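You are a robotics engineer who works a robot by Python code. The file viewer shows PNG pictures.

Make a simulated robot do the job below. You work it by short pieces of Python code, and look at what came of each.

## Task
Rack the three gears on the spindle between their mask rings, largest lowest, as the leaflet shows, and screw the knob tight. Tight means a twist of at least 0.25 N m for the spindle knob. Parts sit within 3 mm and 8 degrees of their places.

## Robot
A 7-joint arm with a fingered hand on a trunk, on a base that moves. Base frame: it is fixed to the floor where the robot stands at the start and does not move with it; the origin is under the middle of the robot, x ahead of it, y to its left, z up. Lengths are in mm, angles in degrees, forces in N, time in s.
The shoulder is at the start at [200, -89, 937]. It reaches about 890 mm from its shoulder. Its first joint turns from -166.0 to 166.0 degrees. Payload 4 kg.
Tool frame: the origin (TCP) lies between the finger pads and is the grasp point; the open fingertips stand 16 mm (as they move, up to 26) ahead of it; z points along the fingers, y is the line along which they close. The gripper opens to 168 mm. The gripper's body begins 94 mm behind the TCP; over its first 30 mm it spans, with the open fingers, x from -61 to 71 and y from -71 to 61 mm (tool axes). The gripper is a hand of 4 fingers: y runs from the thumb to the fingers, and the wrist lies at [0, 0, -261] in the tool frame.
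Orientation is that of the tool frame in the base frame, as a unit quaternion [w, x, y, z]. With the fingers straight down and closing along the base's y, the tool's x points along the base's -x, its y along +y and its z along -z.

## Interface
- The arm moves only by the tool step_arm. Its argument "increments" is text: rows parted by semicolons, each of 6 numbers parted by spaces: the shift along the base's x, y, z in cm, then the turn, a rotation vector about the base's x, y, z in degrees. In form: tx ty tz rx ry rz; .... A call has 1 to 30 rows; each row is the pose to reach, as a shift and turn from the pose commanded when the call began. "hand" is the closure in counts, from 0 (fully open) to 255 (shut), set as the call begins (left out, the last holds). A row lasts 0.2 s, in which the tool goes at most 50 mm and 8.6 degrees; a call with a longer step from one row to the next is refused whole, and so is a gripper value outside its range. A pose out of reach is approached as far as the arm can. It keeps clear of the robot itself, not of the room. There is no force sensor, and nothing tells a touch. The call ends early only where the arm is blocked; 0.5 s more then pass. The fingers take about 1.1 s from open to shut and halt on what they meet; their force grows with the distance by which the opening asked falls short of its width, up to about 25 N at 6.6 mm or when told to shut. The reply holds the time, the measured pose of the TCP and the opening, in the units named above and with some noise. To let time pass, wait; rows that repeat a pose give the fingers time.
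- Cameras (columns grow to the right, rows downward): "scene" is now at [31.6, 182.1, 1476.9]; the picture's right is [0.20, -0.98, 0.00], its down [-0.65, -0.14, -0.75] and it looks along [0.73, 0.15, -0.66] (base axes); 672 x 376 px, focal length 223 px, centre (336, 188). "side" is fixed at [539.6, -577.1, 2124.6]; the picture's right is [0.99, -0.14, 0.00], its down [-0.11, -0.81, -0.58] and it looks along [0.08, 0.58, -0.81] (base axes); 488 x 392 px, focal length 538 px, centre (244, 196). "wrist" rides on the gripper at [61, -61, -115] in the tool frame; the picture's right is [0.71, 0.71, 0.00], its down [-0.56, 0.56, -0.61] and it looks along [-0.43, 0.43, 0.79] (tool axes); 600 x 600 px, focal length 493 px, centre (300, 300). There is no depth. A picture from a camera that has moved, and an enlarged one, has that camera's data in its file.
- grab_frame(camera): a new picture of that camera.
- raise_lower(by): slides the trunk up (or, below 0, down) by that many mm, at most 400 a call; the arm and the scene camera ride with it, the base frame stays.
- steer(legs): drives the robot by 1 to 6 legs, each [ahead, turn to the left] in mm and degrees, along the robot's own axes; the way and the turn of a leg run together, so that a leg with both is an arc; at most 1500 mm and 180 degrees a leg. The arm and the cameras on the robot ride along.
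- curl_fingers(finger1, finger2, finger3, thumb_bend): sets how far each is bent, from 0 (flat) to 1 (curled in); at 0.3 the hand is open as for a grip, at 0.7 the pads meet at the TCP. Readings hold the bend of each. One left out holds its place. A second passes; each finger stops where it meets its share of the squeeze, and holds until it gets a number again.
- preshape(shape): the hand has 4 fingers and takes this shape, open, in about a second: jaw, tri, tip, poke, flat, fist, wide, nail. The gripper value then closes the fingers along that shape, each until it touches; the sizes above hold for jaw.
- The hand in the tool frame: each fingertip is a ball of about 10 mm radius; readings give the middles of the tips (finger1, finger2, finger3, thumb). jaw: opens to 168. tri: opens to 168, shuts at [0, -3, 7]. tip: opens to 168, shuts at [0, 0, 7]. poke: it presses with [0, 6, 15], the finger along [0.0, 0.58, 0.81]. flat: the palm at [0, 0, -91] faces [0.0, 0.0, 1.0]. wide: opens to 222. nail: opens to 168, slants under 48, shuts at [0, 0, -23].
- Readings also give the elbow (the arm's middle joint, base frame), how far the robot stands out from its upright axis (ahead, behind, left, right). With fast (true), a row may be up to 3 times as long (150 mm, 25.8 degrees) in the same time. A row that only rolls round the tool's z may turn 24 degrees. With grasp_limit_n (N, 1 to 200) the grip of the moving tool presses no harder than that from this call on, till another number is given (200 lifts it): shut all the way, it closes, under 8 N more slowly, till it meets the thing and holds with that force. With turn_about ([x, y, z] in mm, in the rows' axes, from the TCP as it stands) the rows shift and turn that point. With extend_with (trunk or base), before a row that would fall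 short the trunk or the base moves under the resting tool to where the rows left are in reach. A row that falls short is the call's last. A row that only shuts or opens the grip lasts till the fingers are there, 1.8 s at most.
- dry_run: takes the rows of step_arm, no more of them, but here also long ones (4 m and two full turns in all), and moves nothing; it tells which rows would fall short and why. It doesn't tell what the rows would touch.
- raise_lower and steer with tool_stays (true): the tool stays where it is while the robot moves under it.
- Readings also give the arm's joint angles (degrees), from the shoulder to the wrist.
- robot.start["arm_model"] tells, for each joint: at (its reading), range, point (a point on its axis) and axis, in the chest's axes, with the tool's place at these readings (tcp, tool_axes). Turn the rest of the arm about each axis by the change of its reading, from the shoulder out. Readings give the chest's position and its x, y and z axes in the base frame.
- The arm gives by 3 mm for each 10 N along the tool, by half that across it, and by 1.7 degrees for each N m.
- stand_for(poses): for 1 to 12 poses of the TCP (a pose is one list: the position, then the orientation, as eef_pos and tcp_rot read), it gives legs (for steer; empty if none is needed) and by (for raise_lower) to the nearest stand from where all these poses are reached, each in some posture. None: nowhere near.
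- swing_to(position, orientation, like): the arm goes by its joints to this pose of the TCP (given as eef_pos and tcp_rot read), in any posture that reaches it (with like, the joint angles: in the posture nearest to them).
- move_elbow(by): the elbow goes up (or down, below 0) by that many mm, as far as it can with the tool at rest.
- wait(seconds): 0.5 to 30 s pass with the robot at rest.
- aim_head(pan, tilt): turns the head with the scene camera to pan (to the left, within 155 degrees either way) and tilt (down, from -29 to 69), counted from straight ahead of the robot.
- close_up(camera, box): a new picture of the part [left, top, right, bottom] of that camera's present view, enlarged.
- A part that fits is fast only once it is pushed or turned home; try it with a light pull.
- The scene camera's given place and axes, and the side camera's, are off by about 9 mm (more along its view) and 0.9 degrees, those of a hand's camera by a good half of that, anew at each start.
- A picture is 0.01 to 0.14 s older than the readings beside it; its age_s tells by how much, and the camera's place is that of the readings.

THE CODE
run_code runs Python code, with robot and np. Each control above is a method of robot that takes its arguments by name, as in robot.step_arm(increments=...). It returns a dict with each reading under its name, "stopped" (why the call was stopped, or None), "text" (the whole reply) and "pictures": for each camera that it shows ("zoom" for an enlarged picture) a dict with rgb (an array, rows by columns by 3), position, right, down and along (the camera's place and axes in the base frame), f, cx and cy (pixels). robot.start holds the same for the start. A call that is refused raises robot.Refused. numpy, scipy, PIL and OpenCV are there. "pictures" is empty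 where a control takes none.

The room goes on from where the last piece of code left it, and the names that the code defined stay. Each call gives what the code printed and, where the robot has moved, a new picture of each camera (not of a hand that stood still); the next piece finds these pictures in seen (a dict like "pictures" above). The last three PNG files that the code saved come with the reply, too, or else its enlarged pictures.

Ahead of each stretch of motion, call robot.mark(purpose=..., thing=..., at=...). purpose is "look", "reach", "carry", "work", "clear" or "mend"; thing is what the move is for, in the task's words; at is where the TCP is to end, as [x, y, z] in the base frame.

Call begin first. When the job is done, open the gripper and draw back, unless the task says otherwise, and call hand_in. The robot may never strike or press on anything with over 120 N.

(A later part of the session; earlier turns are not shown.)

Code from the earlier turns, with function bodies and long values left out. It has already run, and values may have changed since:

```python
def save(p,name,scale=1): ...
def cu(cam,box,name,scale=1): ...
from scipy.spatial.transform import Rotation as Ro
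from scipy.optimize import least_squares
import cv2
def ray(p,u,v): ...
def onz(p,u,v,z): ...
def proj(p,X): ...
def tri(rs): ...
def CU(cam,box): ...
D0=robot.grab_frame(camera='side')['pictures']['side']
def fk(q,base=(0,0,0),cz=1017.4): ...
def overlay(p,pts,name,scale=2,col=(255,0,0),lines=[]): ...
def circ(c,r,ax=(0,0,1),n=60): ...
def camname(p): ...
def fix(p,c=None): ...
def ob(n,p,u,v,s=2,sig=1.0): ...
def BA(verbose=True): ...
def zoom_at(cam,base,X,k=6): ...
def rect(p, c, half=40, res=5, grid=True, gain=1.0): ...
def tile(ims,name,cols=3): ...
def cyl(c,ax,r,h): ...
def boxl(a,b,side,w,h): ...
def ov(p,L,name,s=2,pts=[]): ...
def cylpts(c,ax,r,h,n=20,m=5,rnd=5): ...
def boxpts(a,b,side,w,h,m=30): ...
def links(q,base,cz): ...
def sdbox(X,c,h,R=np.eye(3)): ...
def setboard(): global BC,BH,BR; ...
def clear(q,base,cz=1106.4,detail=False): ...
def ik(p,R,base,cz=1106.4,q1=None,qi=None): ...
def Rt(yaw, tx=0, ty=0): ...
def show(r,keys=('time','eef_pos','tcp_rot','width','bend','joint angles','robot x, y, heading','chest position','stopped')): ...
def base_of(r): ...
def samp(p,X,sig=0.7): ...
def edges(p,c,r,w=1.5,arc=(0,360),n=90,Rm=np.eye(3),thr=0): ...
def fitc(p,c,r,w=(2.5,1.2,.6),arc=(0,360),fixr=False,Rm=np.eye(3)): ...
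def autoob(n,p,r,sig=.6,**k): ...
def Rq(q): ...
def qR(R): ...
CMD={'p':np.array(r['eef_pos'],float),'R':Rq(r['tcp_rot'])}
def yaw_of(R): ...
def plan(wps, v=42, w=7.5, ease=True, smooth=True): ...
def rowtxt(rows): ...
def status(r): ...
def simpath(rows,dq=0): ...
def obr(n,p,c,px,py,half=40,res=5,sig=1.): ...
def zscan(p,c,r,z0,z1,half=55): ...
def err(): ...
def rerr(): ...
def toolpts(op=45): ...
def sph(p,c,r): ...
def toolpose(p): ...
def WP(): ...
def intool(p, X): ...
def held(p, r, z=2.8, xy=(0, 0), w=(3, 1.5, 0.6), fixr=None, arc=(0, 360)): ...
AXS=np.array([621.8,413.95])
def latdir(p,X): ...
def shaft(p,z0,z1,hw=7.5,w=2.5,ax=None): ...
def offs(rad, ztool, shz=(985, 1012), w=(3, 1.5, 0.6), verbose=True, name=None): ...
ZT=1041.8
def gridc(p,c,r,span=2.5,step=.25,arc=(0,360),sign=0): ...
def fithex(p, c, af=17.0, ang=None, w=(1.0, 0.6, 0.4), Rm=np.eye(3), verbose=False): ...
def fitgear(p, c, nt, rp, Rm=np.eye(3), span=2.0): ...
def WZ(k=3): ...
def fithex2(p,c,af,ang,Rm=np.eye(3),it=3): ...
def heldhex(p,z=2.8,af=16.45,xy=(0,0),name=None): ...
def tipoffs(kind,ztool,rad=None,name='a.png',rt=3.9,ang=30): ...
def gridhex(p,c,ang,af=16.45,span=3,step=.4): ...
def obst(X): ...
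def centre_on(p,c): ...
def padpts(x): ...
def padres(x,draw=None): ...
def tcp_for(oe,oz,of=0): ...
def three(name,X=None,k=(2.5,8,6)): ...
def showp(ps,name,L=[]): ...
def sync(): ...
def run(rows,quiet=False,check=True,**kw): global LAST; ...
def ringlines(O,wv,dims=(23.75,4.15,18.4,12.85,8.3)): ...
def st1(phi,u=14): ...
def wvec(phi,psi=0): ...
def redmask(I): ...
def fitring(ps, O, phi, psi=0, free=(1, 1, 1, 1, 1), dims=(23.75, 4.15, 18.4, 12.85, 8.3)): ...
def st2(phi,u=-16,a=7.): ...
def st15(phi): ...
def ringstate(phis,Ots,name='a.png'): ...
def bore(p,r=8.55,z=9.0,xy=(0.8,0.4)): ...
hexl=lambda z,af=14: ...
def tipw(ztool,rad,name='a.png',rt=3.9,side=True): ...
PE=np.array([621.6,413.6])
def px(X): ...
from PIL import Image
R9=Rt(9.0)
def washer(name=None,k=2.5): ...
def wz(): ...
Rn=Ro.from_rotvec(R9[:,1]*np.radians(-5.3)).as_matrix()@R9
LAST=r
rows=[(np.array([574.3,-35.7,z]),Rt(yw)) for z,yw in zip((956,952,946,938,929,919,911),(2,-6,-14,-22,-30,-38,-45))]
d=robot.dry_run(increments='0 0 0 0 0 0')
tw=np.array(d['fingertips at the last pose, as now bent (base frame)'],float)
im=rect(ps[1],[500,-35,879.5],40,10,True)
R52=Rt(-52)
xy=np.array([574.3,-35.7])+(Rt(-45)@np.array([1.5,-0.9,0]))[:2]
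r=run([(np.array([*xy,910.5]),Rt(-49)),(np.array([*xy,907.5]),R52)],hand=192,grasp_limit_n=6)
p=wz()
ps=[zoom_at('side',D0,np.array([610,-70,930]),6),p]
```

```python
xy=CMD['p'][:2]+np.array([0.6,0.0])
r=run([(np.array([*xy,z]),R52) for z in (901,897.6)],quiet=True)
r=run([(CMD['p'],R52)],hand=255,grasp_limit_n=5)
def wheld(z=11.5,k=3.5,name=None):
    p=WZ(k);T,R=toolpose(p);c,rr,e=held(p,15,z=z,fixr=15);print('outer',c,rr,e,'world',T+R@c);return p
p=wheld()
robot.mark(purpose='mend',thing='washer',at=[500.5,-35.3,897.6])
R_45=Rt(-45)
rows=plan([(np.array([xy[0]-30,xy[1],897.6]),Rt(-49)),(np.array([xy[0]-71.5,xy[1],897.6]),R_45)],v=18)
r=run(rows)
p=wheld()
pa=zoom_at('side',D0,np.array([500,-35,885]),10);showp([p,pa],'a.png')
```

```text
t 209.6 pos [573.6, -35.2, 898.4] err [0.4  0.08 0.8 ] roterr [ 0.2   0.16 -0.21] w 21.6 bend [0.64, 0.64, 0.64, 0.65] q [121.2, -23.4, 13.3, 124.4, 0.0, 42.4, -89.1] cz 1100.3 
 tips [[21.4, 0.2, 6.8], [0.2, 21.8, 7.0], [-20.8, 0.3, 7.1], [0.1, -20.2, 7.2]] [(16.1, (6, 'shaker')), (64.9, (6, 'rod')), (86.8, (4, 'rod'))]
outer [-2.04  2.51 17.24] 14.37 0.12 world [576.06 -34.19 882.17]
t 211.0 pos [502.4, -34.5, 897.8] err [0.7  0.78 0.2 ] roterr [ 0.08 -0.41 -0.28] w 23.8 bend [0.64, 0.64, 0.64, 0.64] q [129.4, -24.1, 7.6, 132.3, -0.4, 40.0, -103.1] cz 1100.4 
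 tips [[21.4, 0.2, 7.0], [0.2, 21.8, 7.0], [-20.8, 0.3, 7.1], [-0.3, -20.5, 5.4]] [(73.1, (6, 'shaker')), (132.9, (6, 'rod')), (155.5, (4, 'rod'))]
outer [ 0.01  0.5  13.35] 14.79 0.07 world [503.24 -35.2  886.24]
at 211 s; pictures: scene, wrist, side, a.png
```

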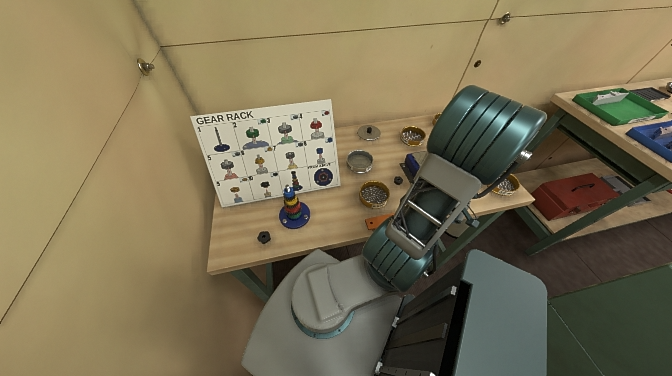

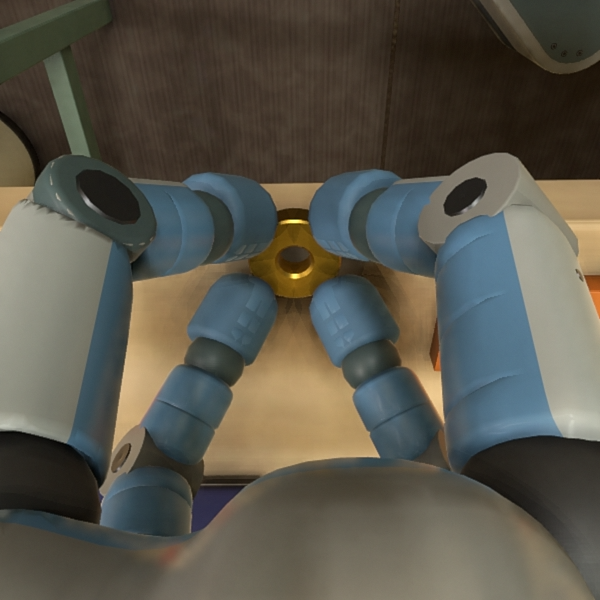

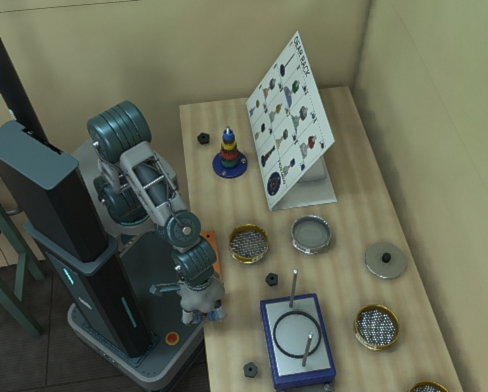

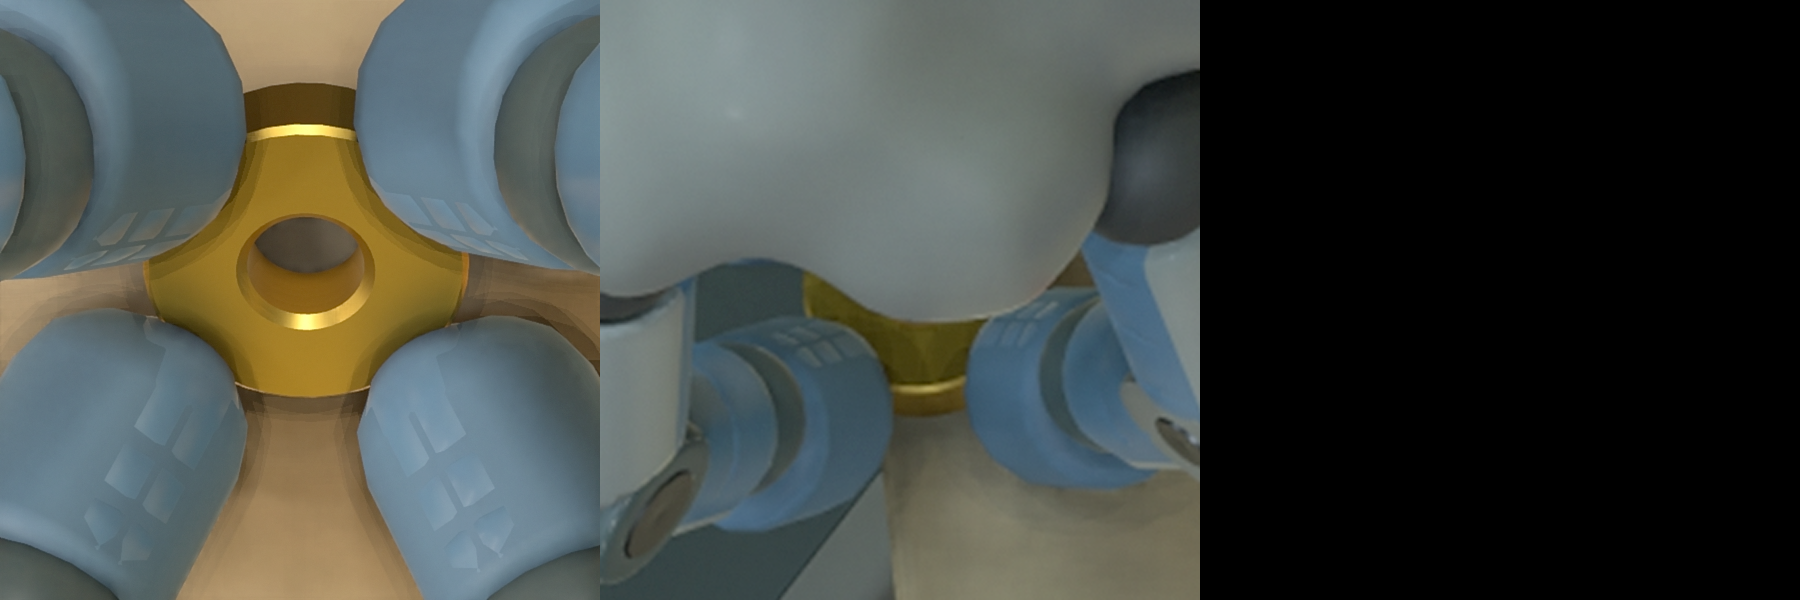

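```python
W=WP();T,R=toolpose(W)
p=WZ(3.5);c,rr,e=held(p,6.4,z=12.3,w=(1.2,.6,.4));print('chamfer',c,rr,e,toolpose(p)[0]+toolpose(p)[1]@c)
im1=rect(pa,[500,-35,887.5],25,16,True,1.3)
pw=CU('wrist',[400,130,600,330])
o_=np.array(fix(pw)['position']);zt=T[2]-(c[2]+8.4)
im2=rect(pw,[500,45,zt],25,16,True,1.3);print(zt)
tile([im1,im2],'a.png',2)
```

```text
chamfer [ 0.2   0.31 12.3 ] 6.37 0.02 [502.98 -35.2  887.29]
878.8868508619191
at 211 s; pictures: a.png
```

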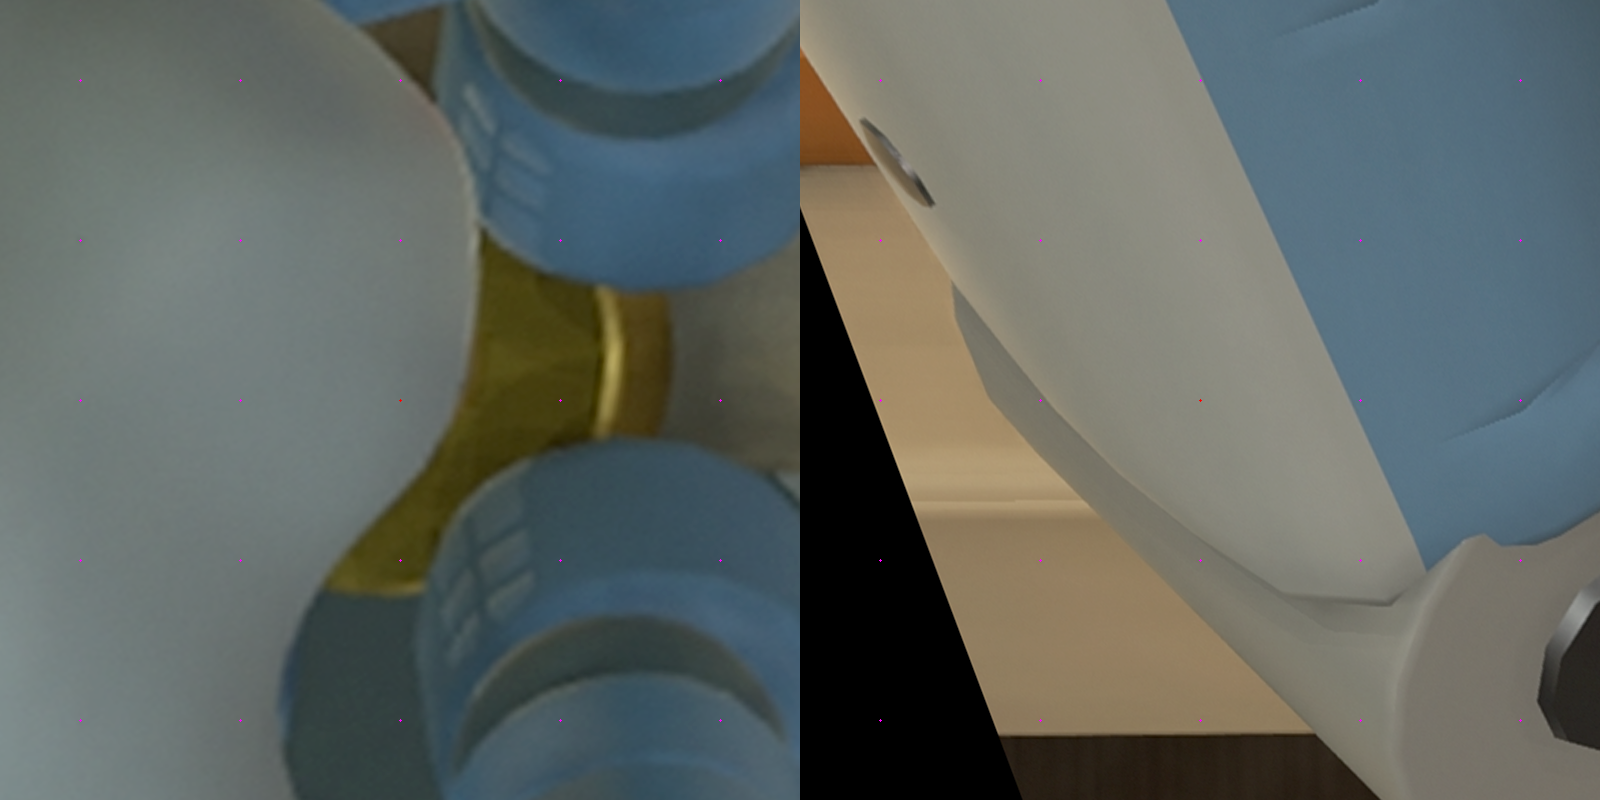

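```python
P=CMD['p']+np.array([-2.6,0,0])
r=run([(P,R_45)],quiet=True)
r=run([(P,R_45)],hand=194,quiet=True)
Ct=np.array([0,0,7.5]);C0=P+R_45@Ct
def leanpose(phi,dz): 
    R=Rt(-45,-phi);return C0+np.array([0,0,-15.9*np.sin(np.radians(phi))-dz])-R@Ct,R
rows=[leanpose(5,0),leanpose(12,.6),leanpose(18,1.6)]
r=run(rows)
W=WP();X=np.array([500.4,-35.2,886.5]);p=zoom_at('wrist',W,X,3)
c=gridc(p,X,15,4,.3);c,rr,e,m=fitc(p,c,15,w=(.9,.5));o_=np.array(fix(p)['position']);c=o_+(c-o_)*15/rr;print(c,rr,e,intool(p,c),intool(p,c-[0,0,3.3]))
pa=zoom_at('side',D0,np.array([500,-35,885]),10);showp([p,pa],'a.png')
```

```text
t 215.4 pos [495.5, -35.4, 890.8] err [-1.29 -0.12  0.08] roterr [-0.14  0.14 -0.26] w 40.7 bend [0.6, 0.6, 0.61, 0.6] q [92.7, 55.9, 12.9, 131.8, -22.1, 36.9, -133.7] cz 1100.8 
 tips [[30.4, -0.2, 6.7], [0.3, 29.3, 6.6], [-29.8, 0.5, 7.3], [0.2, -29.4, 6.1]] [(97.6, (6, 'shaker')), (155.5, (6, 'rod')), (163.5, (1, 'spindle'))]
[498.72 -34.57 886.46] 14.9926445610379 0.08149257104606179 [-0.33  1.67  6.08] [0.38 0.96 9.23]
at 215 s; pictures: scene, wrist, side, a.png
```

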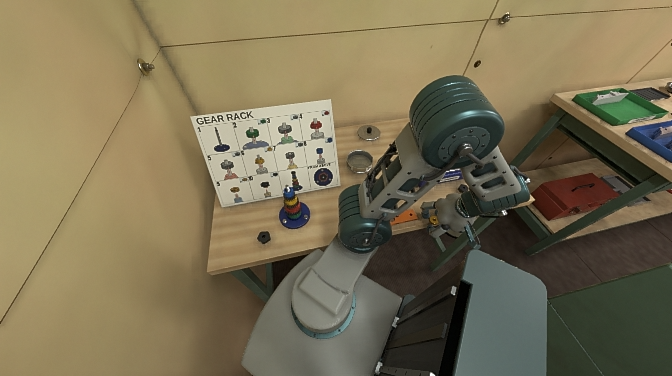

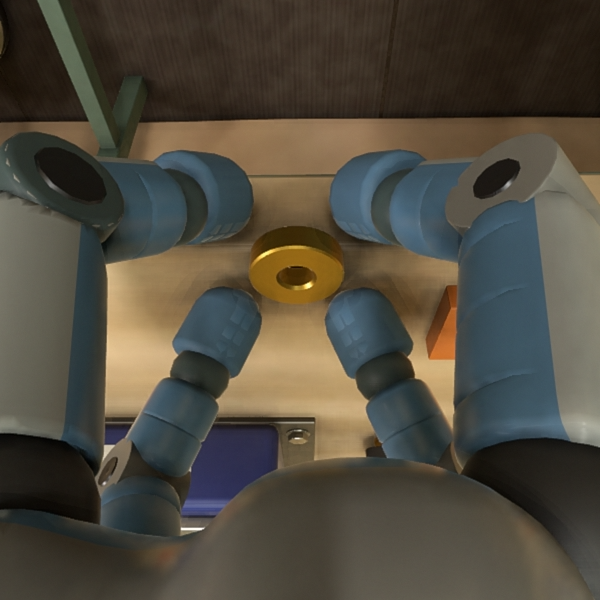

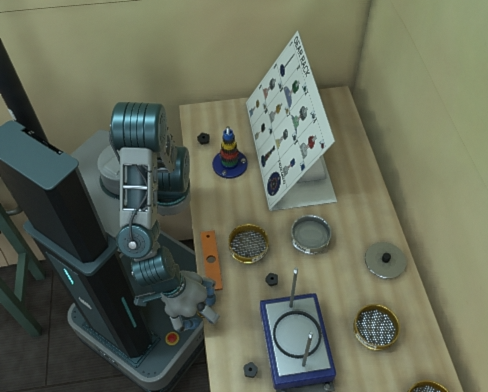

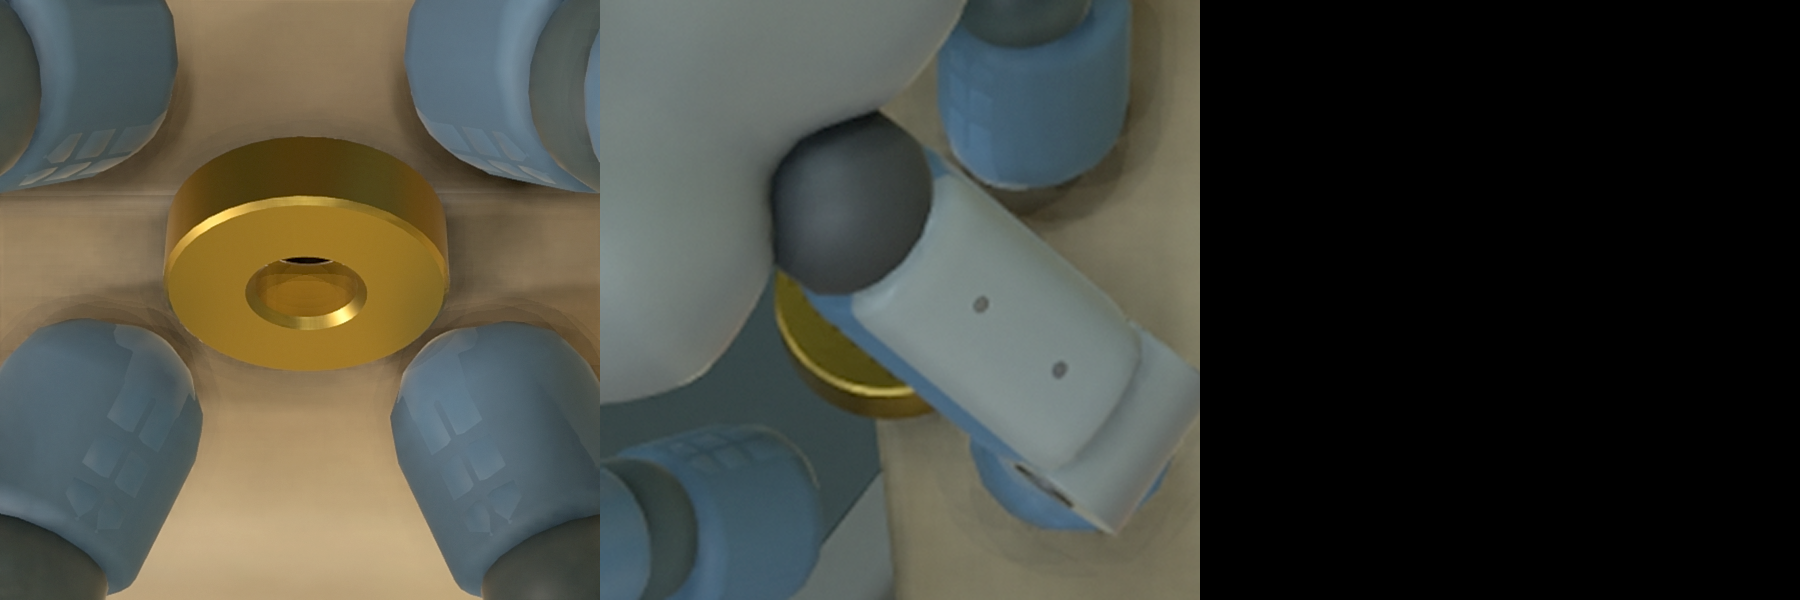

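```python
RL=CMD['R'].copy();P=CMD['p']+np.array([2.0,1.0,0.2])
r=run([(P,RL)],quiet=True)
r=run([(P,RL)],hand=255,grasp_limit_n=5)
def wpose(p,c0=(0.5,0,5.0),n0=None,name=None):
    # pose of the washer's top face in the tool frame, from its outer edge and the edge of the bore's chamfer
    T,R=toolpose(p);n=R@(RL.T@np.array([0,0,1.]) if n0 is None else n0);c=T+R@np.array(c0,float);o=np.array(fix(p)['position'])
    def frame(n):
        a=np.cross([0.3,0.9,0.1],n);a/=np.linalg.norm(a);return np.stack([a,np.cross(n,a),n],1)
    Rm=frame(n);c,rr,e,m=fitc(p,c,6.4,w=(2,1.2,.6),Rm=Rm)
    for ww in (.7,.45,.3):
        Rm=frame(n);E1,g1=edges(p,c,6.38,ww*.7,(0,360),Rm=Rm);E2,g2=edges(p,c-n*.9,15,ww*1.3,(0,360),Rm=Rm)
        def f(x):
            nn=n+Rm@np.array([x[3],x[4],0]);nn/=np.linalg.norm(nn);cc=c+x[:3];out=[]
            for E,r_,h in ((E1,6.38,0),(E2,15,-.9)):
                c_=cc+nn*h;D=E-o;X=o+D*(((c_-o)@nn)/(D@nn))[:,None];out.append(np.linalg.norm(X-c_,axis=1)-r_)
            return np.concatenate(out)
        s=least_squares(f,np.zeros(5),loss='cauchy',f_scale=.06);c=c+s.x[:3];n=n+Rm@np.array([s.x[3],s.x[4],0]);n/=np.linalg.norm(n)
    if name: ov(p,[circ(c,6.38,n),circ(c-n*.9,15,n)],name,1.5)
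    nt=n@R;print('top centre in tool',intool(p,c),'normal in tool',np.round(nt,3),'tilt in world',np.degrees((CMD['R']@nt)[:2]),'res',round(float(np.median(np.abs(s.fun))),3))
    return intool(p,c),nt
cw,nw=wpose(WZ(3.5),name='b.png')
robot.mark(purpose='carry',thing='washer',at=[622,413.5,1033])
r=run([(P+[0.5,0,4],RL),(P+[3,0,12],RL)])
cw,nw=wpose(WZ(3.5),cw,nw,name='a.png')
```

```text
t 217.0 pos [497.3, -33.8, 892.0] err [-1.49  0.48  1.08] roterr [ 0.03 -0.31 -0.13] w 23.3 bend [0.64, 0.62, 0.63, 0.64] q [92.7, 55.9, 12.8, 131.7, -22.7, 37.2, -133.2] cz 1100.8 
 tips [[22.5, 0.5, 7.2], [0.5, 25.3, 7.8], [-25.1, -0.1, 7.5], [0.5, -20.7, 6.9]] [(95.7, (6, 'shaker')), (152.9, (6, 'rod')), (162.8, (1, 'spindle'))]
top centre in tool [-2.31  1.64  8.71] normal in tool [-0.22  0.23 -0.95] tilt in world [0.84 0.33] res 0.051
t 217.9 pos [501.0, -36.0, 902.2] err [-0.79 -1.72 -0.72] roterr [-0.01  0.21 -0.09] w 21.2 bend [0.65, 0.63, 0.63, 0.65] q [92.2, 55.7, 11.0, 131.4, -22.7, 38.9, -131.9] cz 1100.7 
 tips [[19.8, -0.7, 6.9], [-0.3, 24.0, 8.0], [-23.6, 0.4, 7.1], [-0.1, -19.2, 6.7]] [(93.5, (6, 'shaker')), (150.0, (6, 'rod')), (161.6, (1, 'spindle'))]
top centre in tool [-2.29  1.62  8.57] normal in tool [-0.2   0.2  -0.96] tilt in world [-1.75  0.  ] res 0.068
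at 218 s; pictures: scene, wrist, side, b.png, a.png
```

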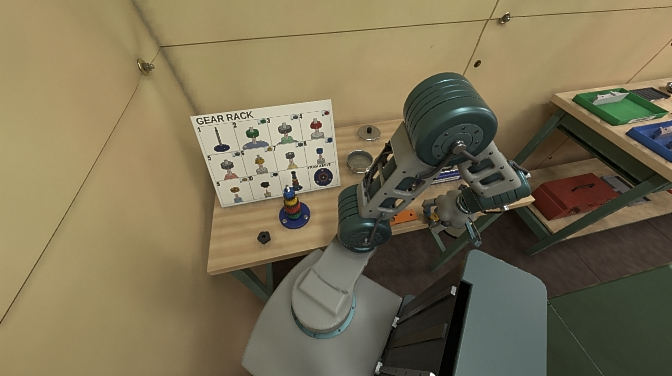

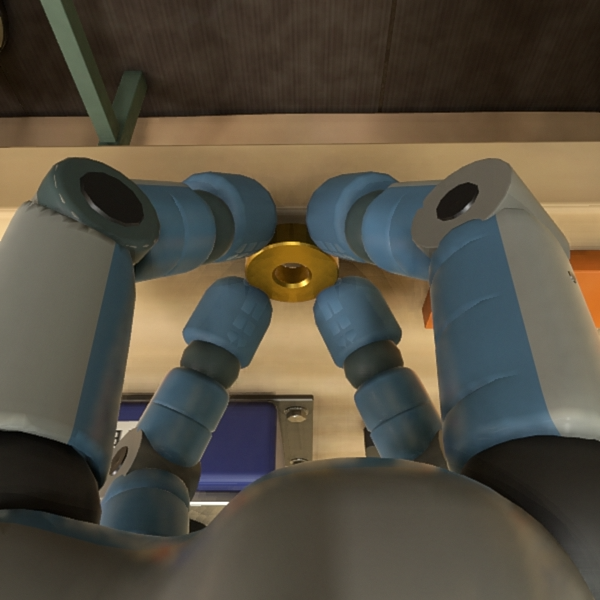

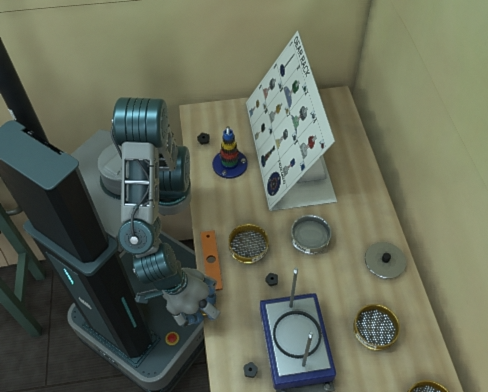

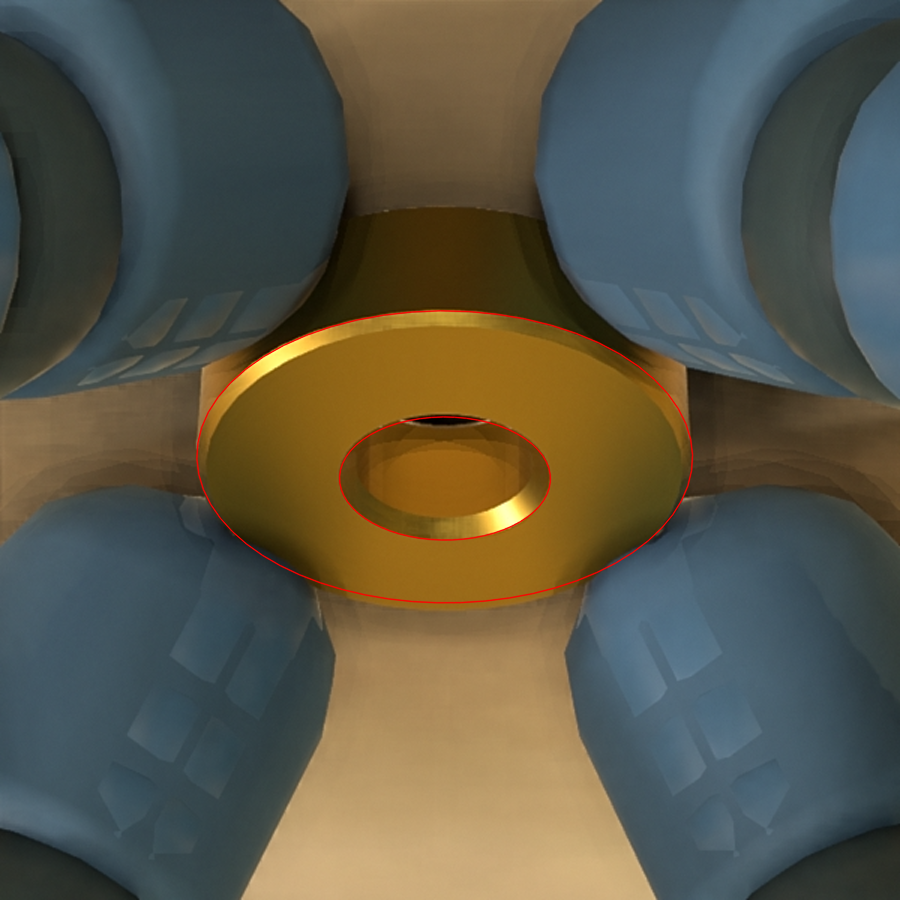

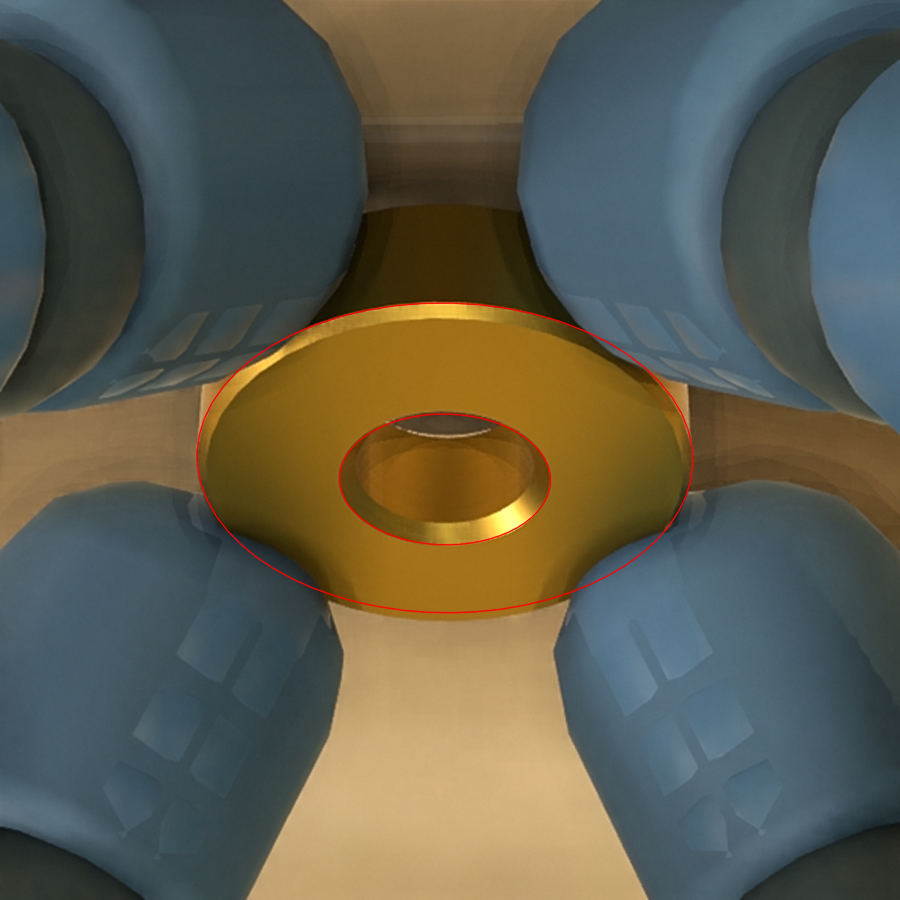

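```python
def Rz(a): return Ro.from_euler('z',a,degrees=True).as_matrix()
wp=[((530,-28,918),Rz(-7)@RL),((572,10,935),Rz(-22)@RL)]
rows=plan(wp,v=22,w=5);print(len(rows))
r=run(rows)
cw,nw=wpose(WZ(3.5),cw,nw,name='a.png')
```

```text
6
t 219.6 pos [570.7, 10.3, 934.9] err [-1.3  0.3 -0.1] roterr [ 0.49  0.13 -0.06] w 21.2 bend [0.65, 0.63, 0.63, 0.65] q [78.0, 59.4, -2.5, 139.1, -20.5, 35.3, -100.5] cz 1100.8 
 tips [[19.8, -0.7, 6.9], [-0.3, 24.0, 8.0], [-23.6, 0.4, 7.1], [-0.1, -19.2, 6.7]] [(40.7, (6, 'shaker')), (102.8, (6, 'rod')), (119.8, (1, 'spindle'))]
top centre in tool [-2.47  1.76  8.81] normal in tool [-0.2   0.19 -0.96] tilt in world [-2.04  0.67] res 0.049
at 220 s; pictures: scene, wrist, side, a.png
```

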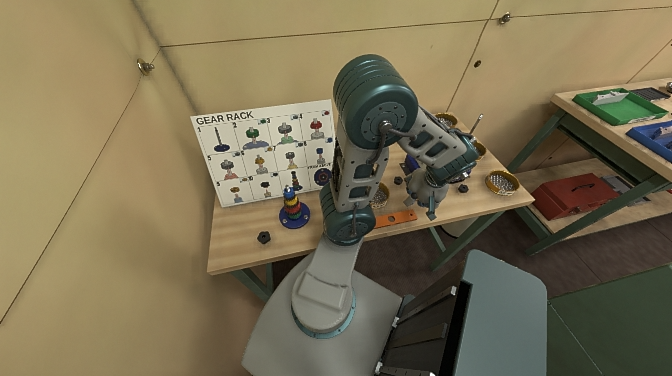

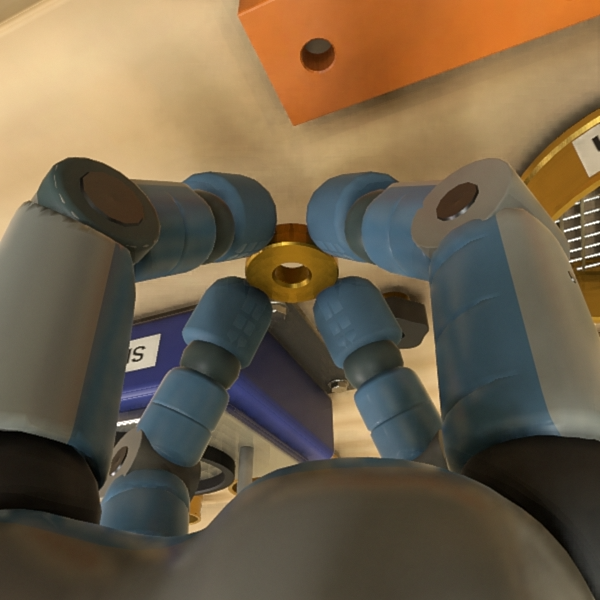

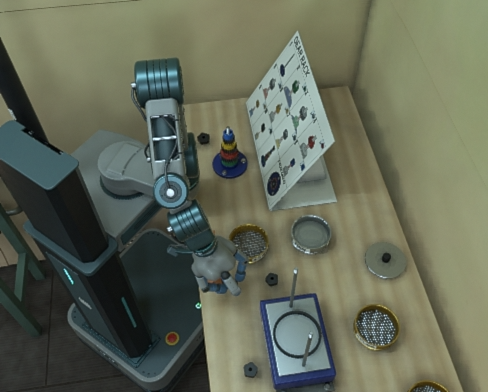

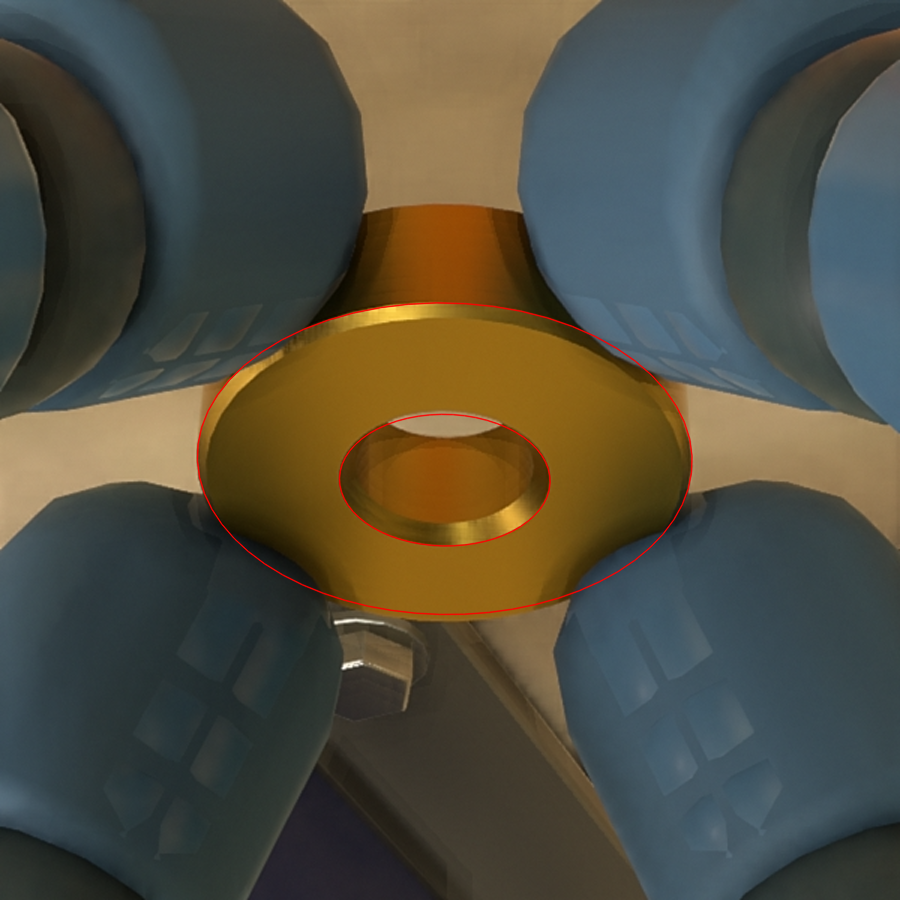

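```python
RF=Rz(-90)@Rt(-45,-15.2)
Pf=np.array([*PE,1056.0])-RF@np.array([-2.3,1.6,8.5]);print(Pf)
wp=[((630,110,1000),Rz(-45)@Rt(-45,-17)),((655,260,1062),Rz(-72)@Rt(-45,-16)),((630,390,1080),Rz(-88)@Rt(-45,-15.3)),(Pf+[0,-2,8],RF),(Pf,RF)]
rows=plan(wp,v=32,w=6);print(len(rows))
print(robot.dry_run(increments=rowtxt(rows+[(Pf-[0,0,26],RF)]))['text'])
B_,cz=base_of(LAST)
for q1e in (0,30,60):
    q=np.array(LAST['joint angles']);out=[]
    for i,(p_,R_) in enumerate(rows):
        q,e=ik(p_,R_,B_,cz,q1=78+(q1e-78)*(i+1)/len(rows),qi=q);out.append(clear(q,B_,cz,True)[:2])
    print(q1e,np.round(q),round(e,1),out[::3],out[-1])
```

```text
[ 622.09  418.49 1063.48]
16
every row is in reach
fingertips at the last pose, as now bent (base frame): [[636.0, 430.0, 1027.0], [639.0, 400.0, 1034.0], [605.0, 400.0, 1035.0], [608.0, 430.0, 1027.0]]
0 [  0.  27. -28. 134.  54.  72.  12.] 0.0 [[(40.7, (6, 'shaker')), (100.0, (6, 'rod'))], [(78.0, (0, 'spindle')), (78.5, (1, 'spindle'))], [(57.6, (1, 'spindle')), (58.2, (0, 'spindle'))], [(60.3, (0, 'spindle')), (77.3, (1, 'spindle'))], [(28.1, (6, 'spindle')), (84.3, (0, 'spindle'))], [(18.5, (6, 'spindle')), (116.0, (1, 'spindle'))]] [(18.5, (6, 'spindle')), (116.0, (1, 'spindle'))]
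30 [ 30. -41. -32. 137.  72.  81.  31.] 0.0 [[(40.7, (6, 'shaker')), (100.0, (6, 'rod'))], [(94.0, (0, 'spindle')), (94.1, (1, 'spindle'))], [(74.1, (1, 'spindle')), (74.7, (0, 'spindle'))], [(61.1, (0, 'spindle')), (80.3, (1, 'spindle'))], [(28.1, (6, 'spindle')), (55.6, (0, 'spindle'))], [(18.5, (6, 'spindle')), (58.0, (1, 'spindle'))]] [(18.5, (6, 'spindle')), (58.0, (1, 'spindle'))]
60 [ 60. -82. -21. 129.  56.  83.  58.] 0.0 [[(40.7, (6, 'shaker')), (100.0, (6, 'rod'))], [(102.7, (6, 'shaker')), (105.8, (1, 'spindle'))], [(99.6, (1, 'spindle')), (104.7, (0, 'spindle'))], [(90.5, (6, 'spindle')), (95.8, (0, 'spindle'))], [(28.1, (6, 'spindle')), (88.1, (0, 'spindle'))], [(18.5, (6, 'spindle')), (80.6, (1, 'spindle'))]] [(18.5, (6, 'spindle')), (80.6, (1, 'spindle'))]
at 220 s; pictures: scene, wrist, side
```

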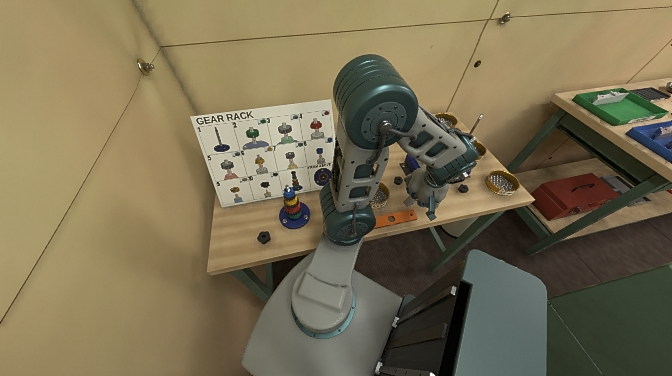

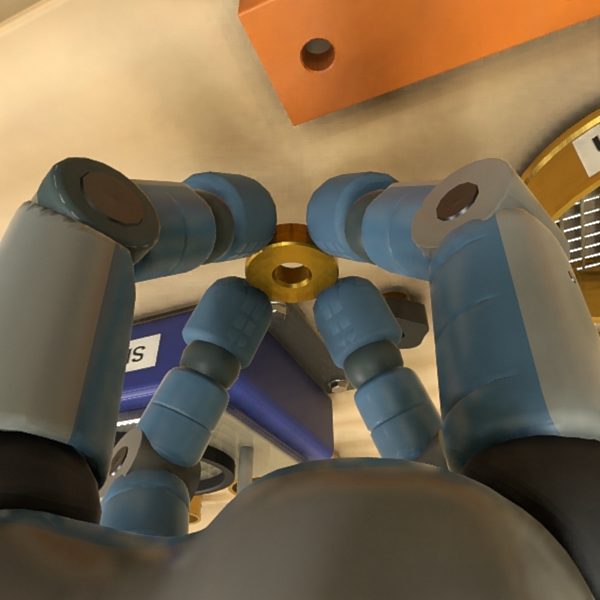

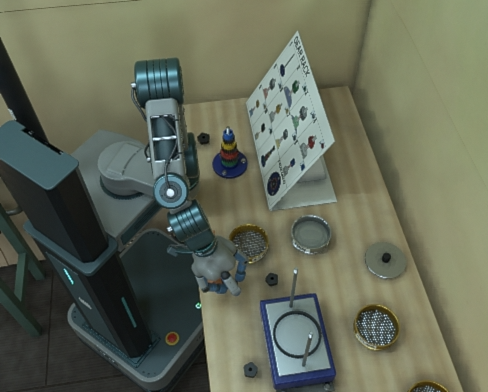

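```python
r=run(rows)
cw,nw=wpose(WZ(3.5),cw,nw,name='a.png')
ps=three('b.png',X=np.array([*AXS,1048]),k=(3,12,10))
```

```text
t 223.3 pos [621.4, 418.8, 1062.8] err [-0.69  0.31 -0.68] roterr [ 0.19 -0.4  -0.14] w 22.0 bend [0.65, 0.63, 0.63, 0.65] q [-13.6, 53.3, -21.3, 128.4, 45.0, 68.6, 9.5] cz 1100.8 
 tips [[19.8, -0.7, 6.9], [0.0, 23.8, 6.6], [-24.2, -1.0, 7.8], [-0.1, -19.2, 6.7]] [(18.3, (6, 'spindle')), (123.3, (6, 'board')), (125.8, (6, 'prop'))]
top centre in tool [-2.89  2.28  9.62] normal in tool [-0.2   0.21 -0.96] tilt in world [ 0.48 -1.53] res 0.037
at 223 s; pictures: scene, wrist, side, a.png, b.png
```

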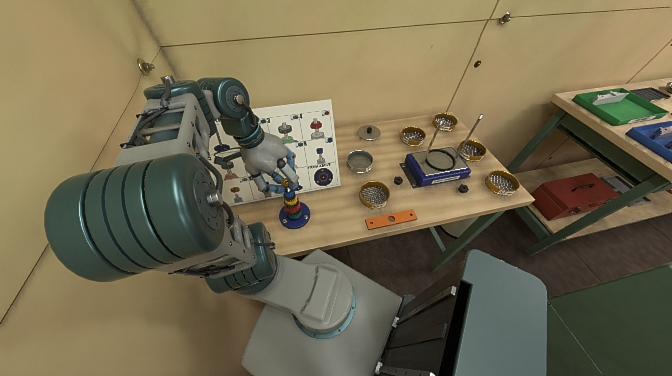

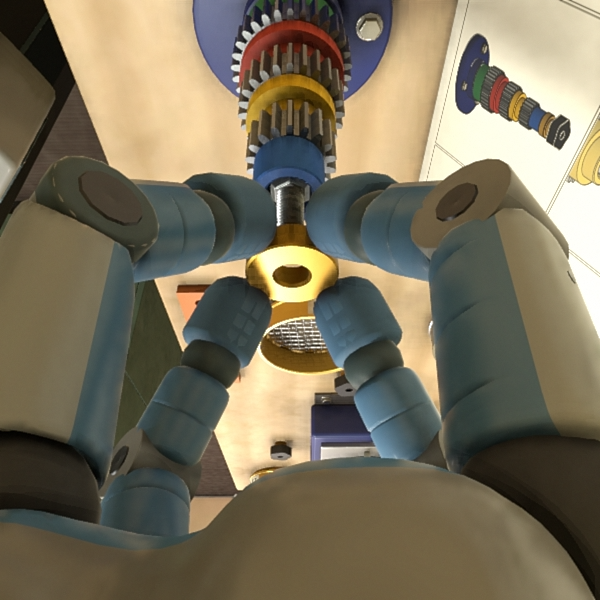

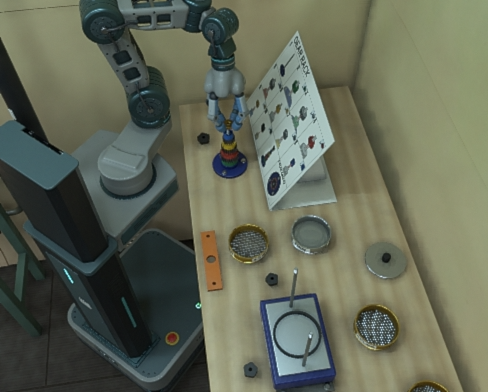

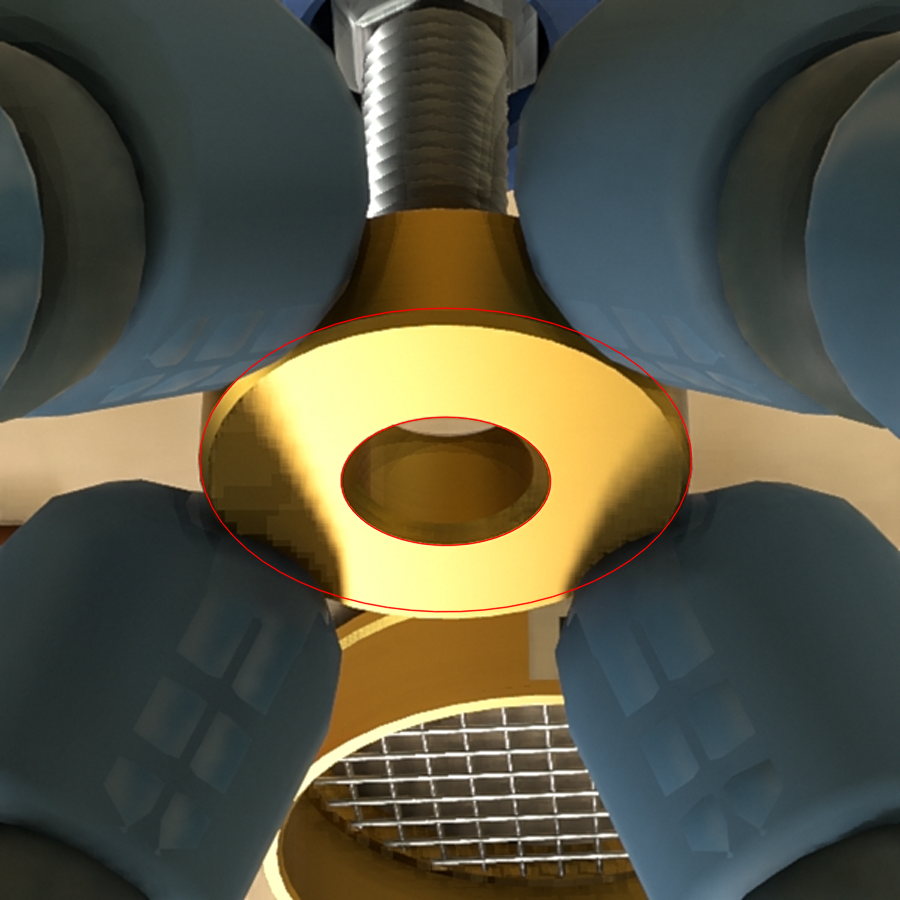

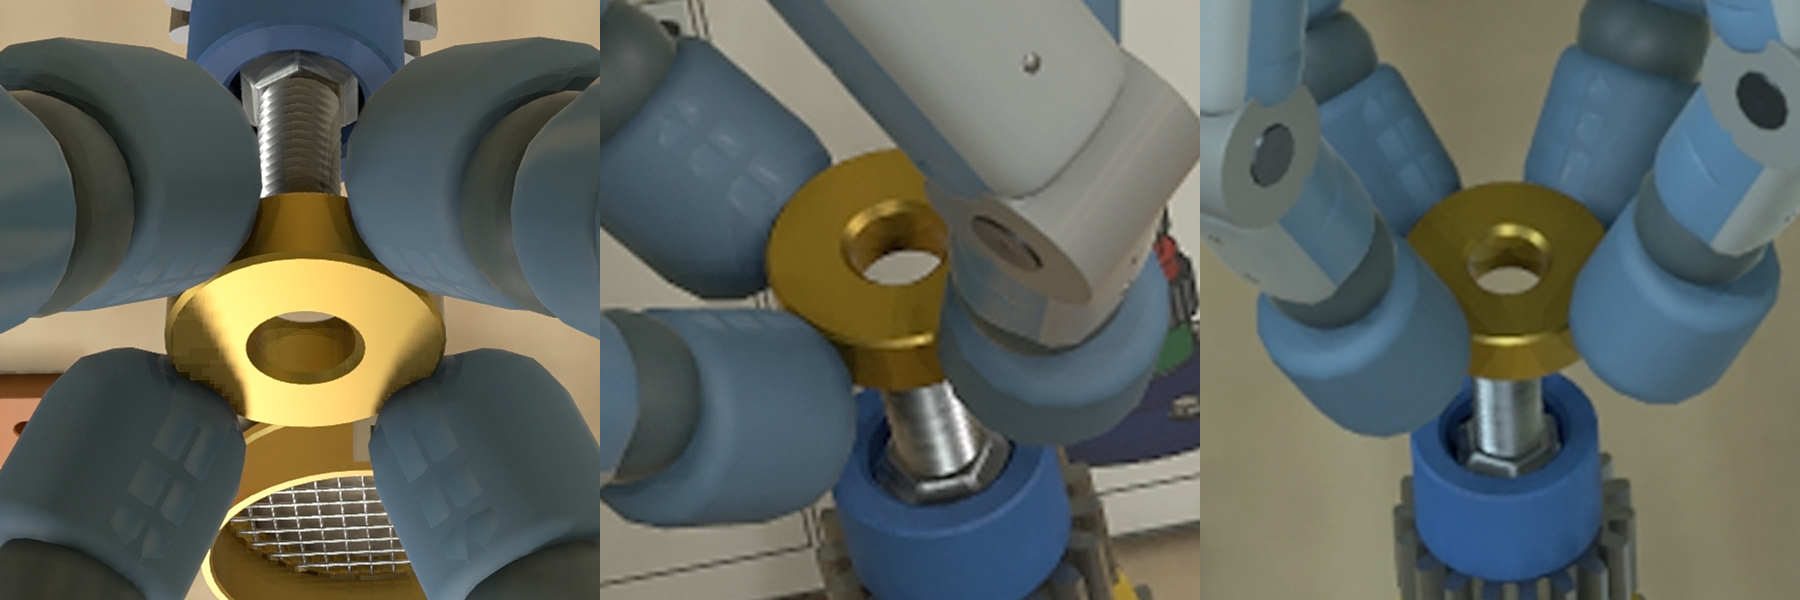

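```python
def boreoff(z0,name='a.png',xy0=None):
    S=robot.grab_frame(camera='scene')['pictures']['scene'];X=np.array([*(AXS if xy0 is None else xy0),z0])
    pics=[zoom_at('scene',S,X,12),zoom_at('side',D0,X,10)];ref={'scene':np.array([621.9,414.03,ZT]),'side':np.array([622.13,414.47,ZT])}
    rays=[];ims=[]
    for p in pics:
        c=gridc(p,X,6.4,3.5,.25);c,rr,e,m=fitc(p,c,6.4,w=(.6,.45));o=np.array(fix(p)['position']);d=np.array([*AXS,ZT])-ref[camname(p)]
        print(camname(p),c,round(rr,2),round(e,2),m);rays.append((o+d,(c-o)/np.linalg.norm(c-o)))
        im=rect(p,X,20,15,False,1.4);L=circ(c,rr);cv2.polylines(im,[(np.stack([300-(L[:,1]-X[1])*15,300-(L[:,0]-X[0])*15],1)*16-8).astype(np.int32)],False,(255,0,0),1,cv2.LINE_AA,4);ims.append(im)
    tile(ims,name,2);t=tri(rays);print('centre',t,'offset',t[0]-np.array([*AXS,ZT]));return t[0]
cb=boreoff(1054.5)
p=ps[0];T,R=toolpose(p);print('wrist',T+R@cw,T)
```

```text
scene [ 625.03  413.35 1054.5 ] 6.26 0.12 86
side [ 623.3   415.57 1054.5 ] 6.41 0.07 77
centre (array([ 622.84,  413.  , 1056.82]), [0.1, 0.1]) offset [ 1.04 -0.95 15.02]
wrist [ 622.44  414.11 1055.09] [ 622.86  420.12 1063.44]
at 223 s; pictures: a.png
```

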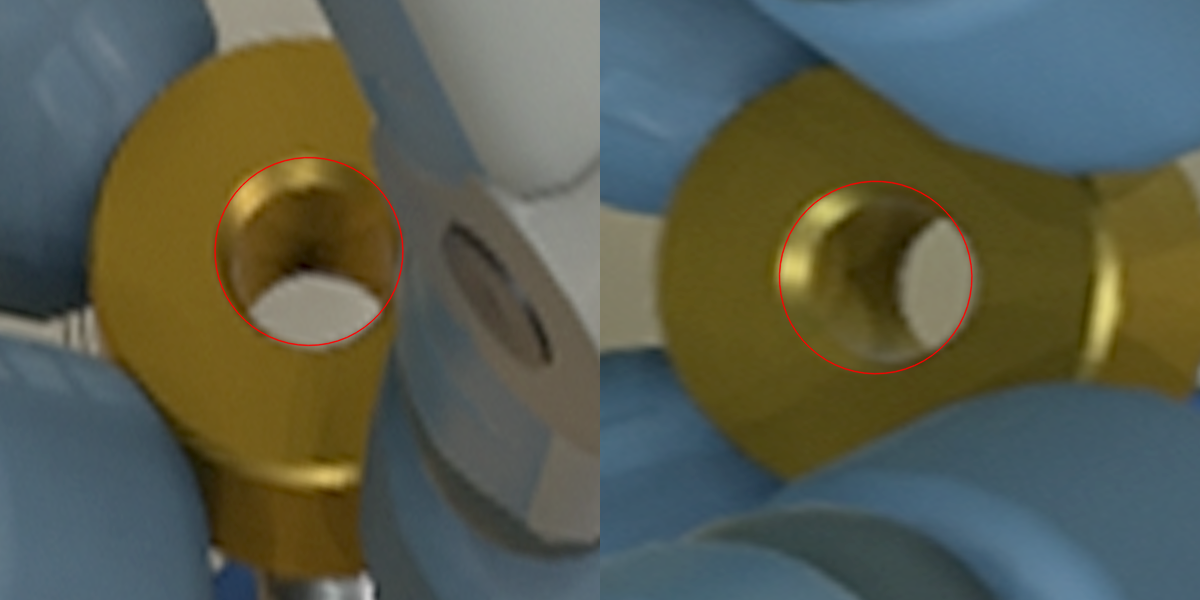

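```python
P=CMD['p']+np.array([-0.85,0.75,0])
r=run([(P-[0,0,d],RF) for d in (2.5,5.5,7.5,9.5,12,15.5,19.5,23)])
cw,nw=wpose(WZ(3.5),cw,nw)
ps=three('b.png',X=np.array([*AXS,1030]),k=(3,12,10))
```

```text
t 225.4 pos [621.3, 418.8, 1039.7] err [ 0.06 -0.44 -0.78] roterr [ 0.29 -0.35 -0.15] w 22.6 bend [0.65, 0.63, 0.63, 0.65] q [-12.8, 53.9, -22.1, 133.5, 37.7, 65.2, 15.9] cz 1100.8 
 tips [[19.8, -0.7, 6.9], [0.0, 23.8, 6.6], [-24.2, 0.4, 7.1], [-0.1, -19.2, 6.7]] [(13.8, (6, 'spindle')), (113.2, (6, 'board')), (115.7, (6, 'prop'))]
top centre in tool [-2.7   1.99  8.99] normal in tool [-0.21  0.21 -0.95] tilt in world [-0.13 -2.01] res 0.06
at 225 s; pictures: scene, wrist, side, b.png
```

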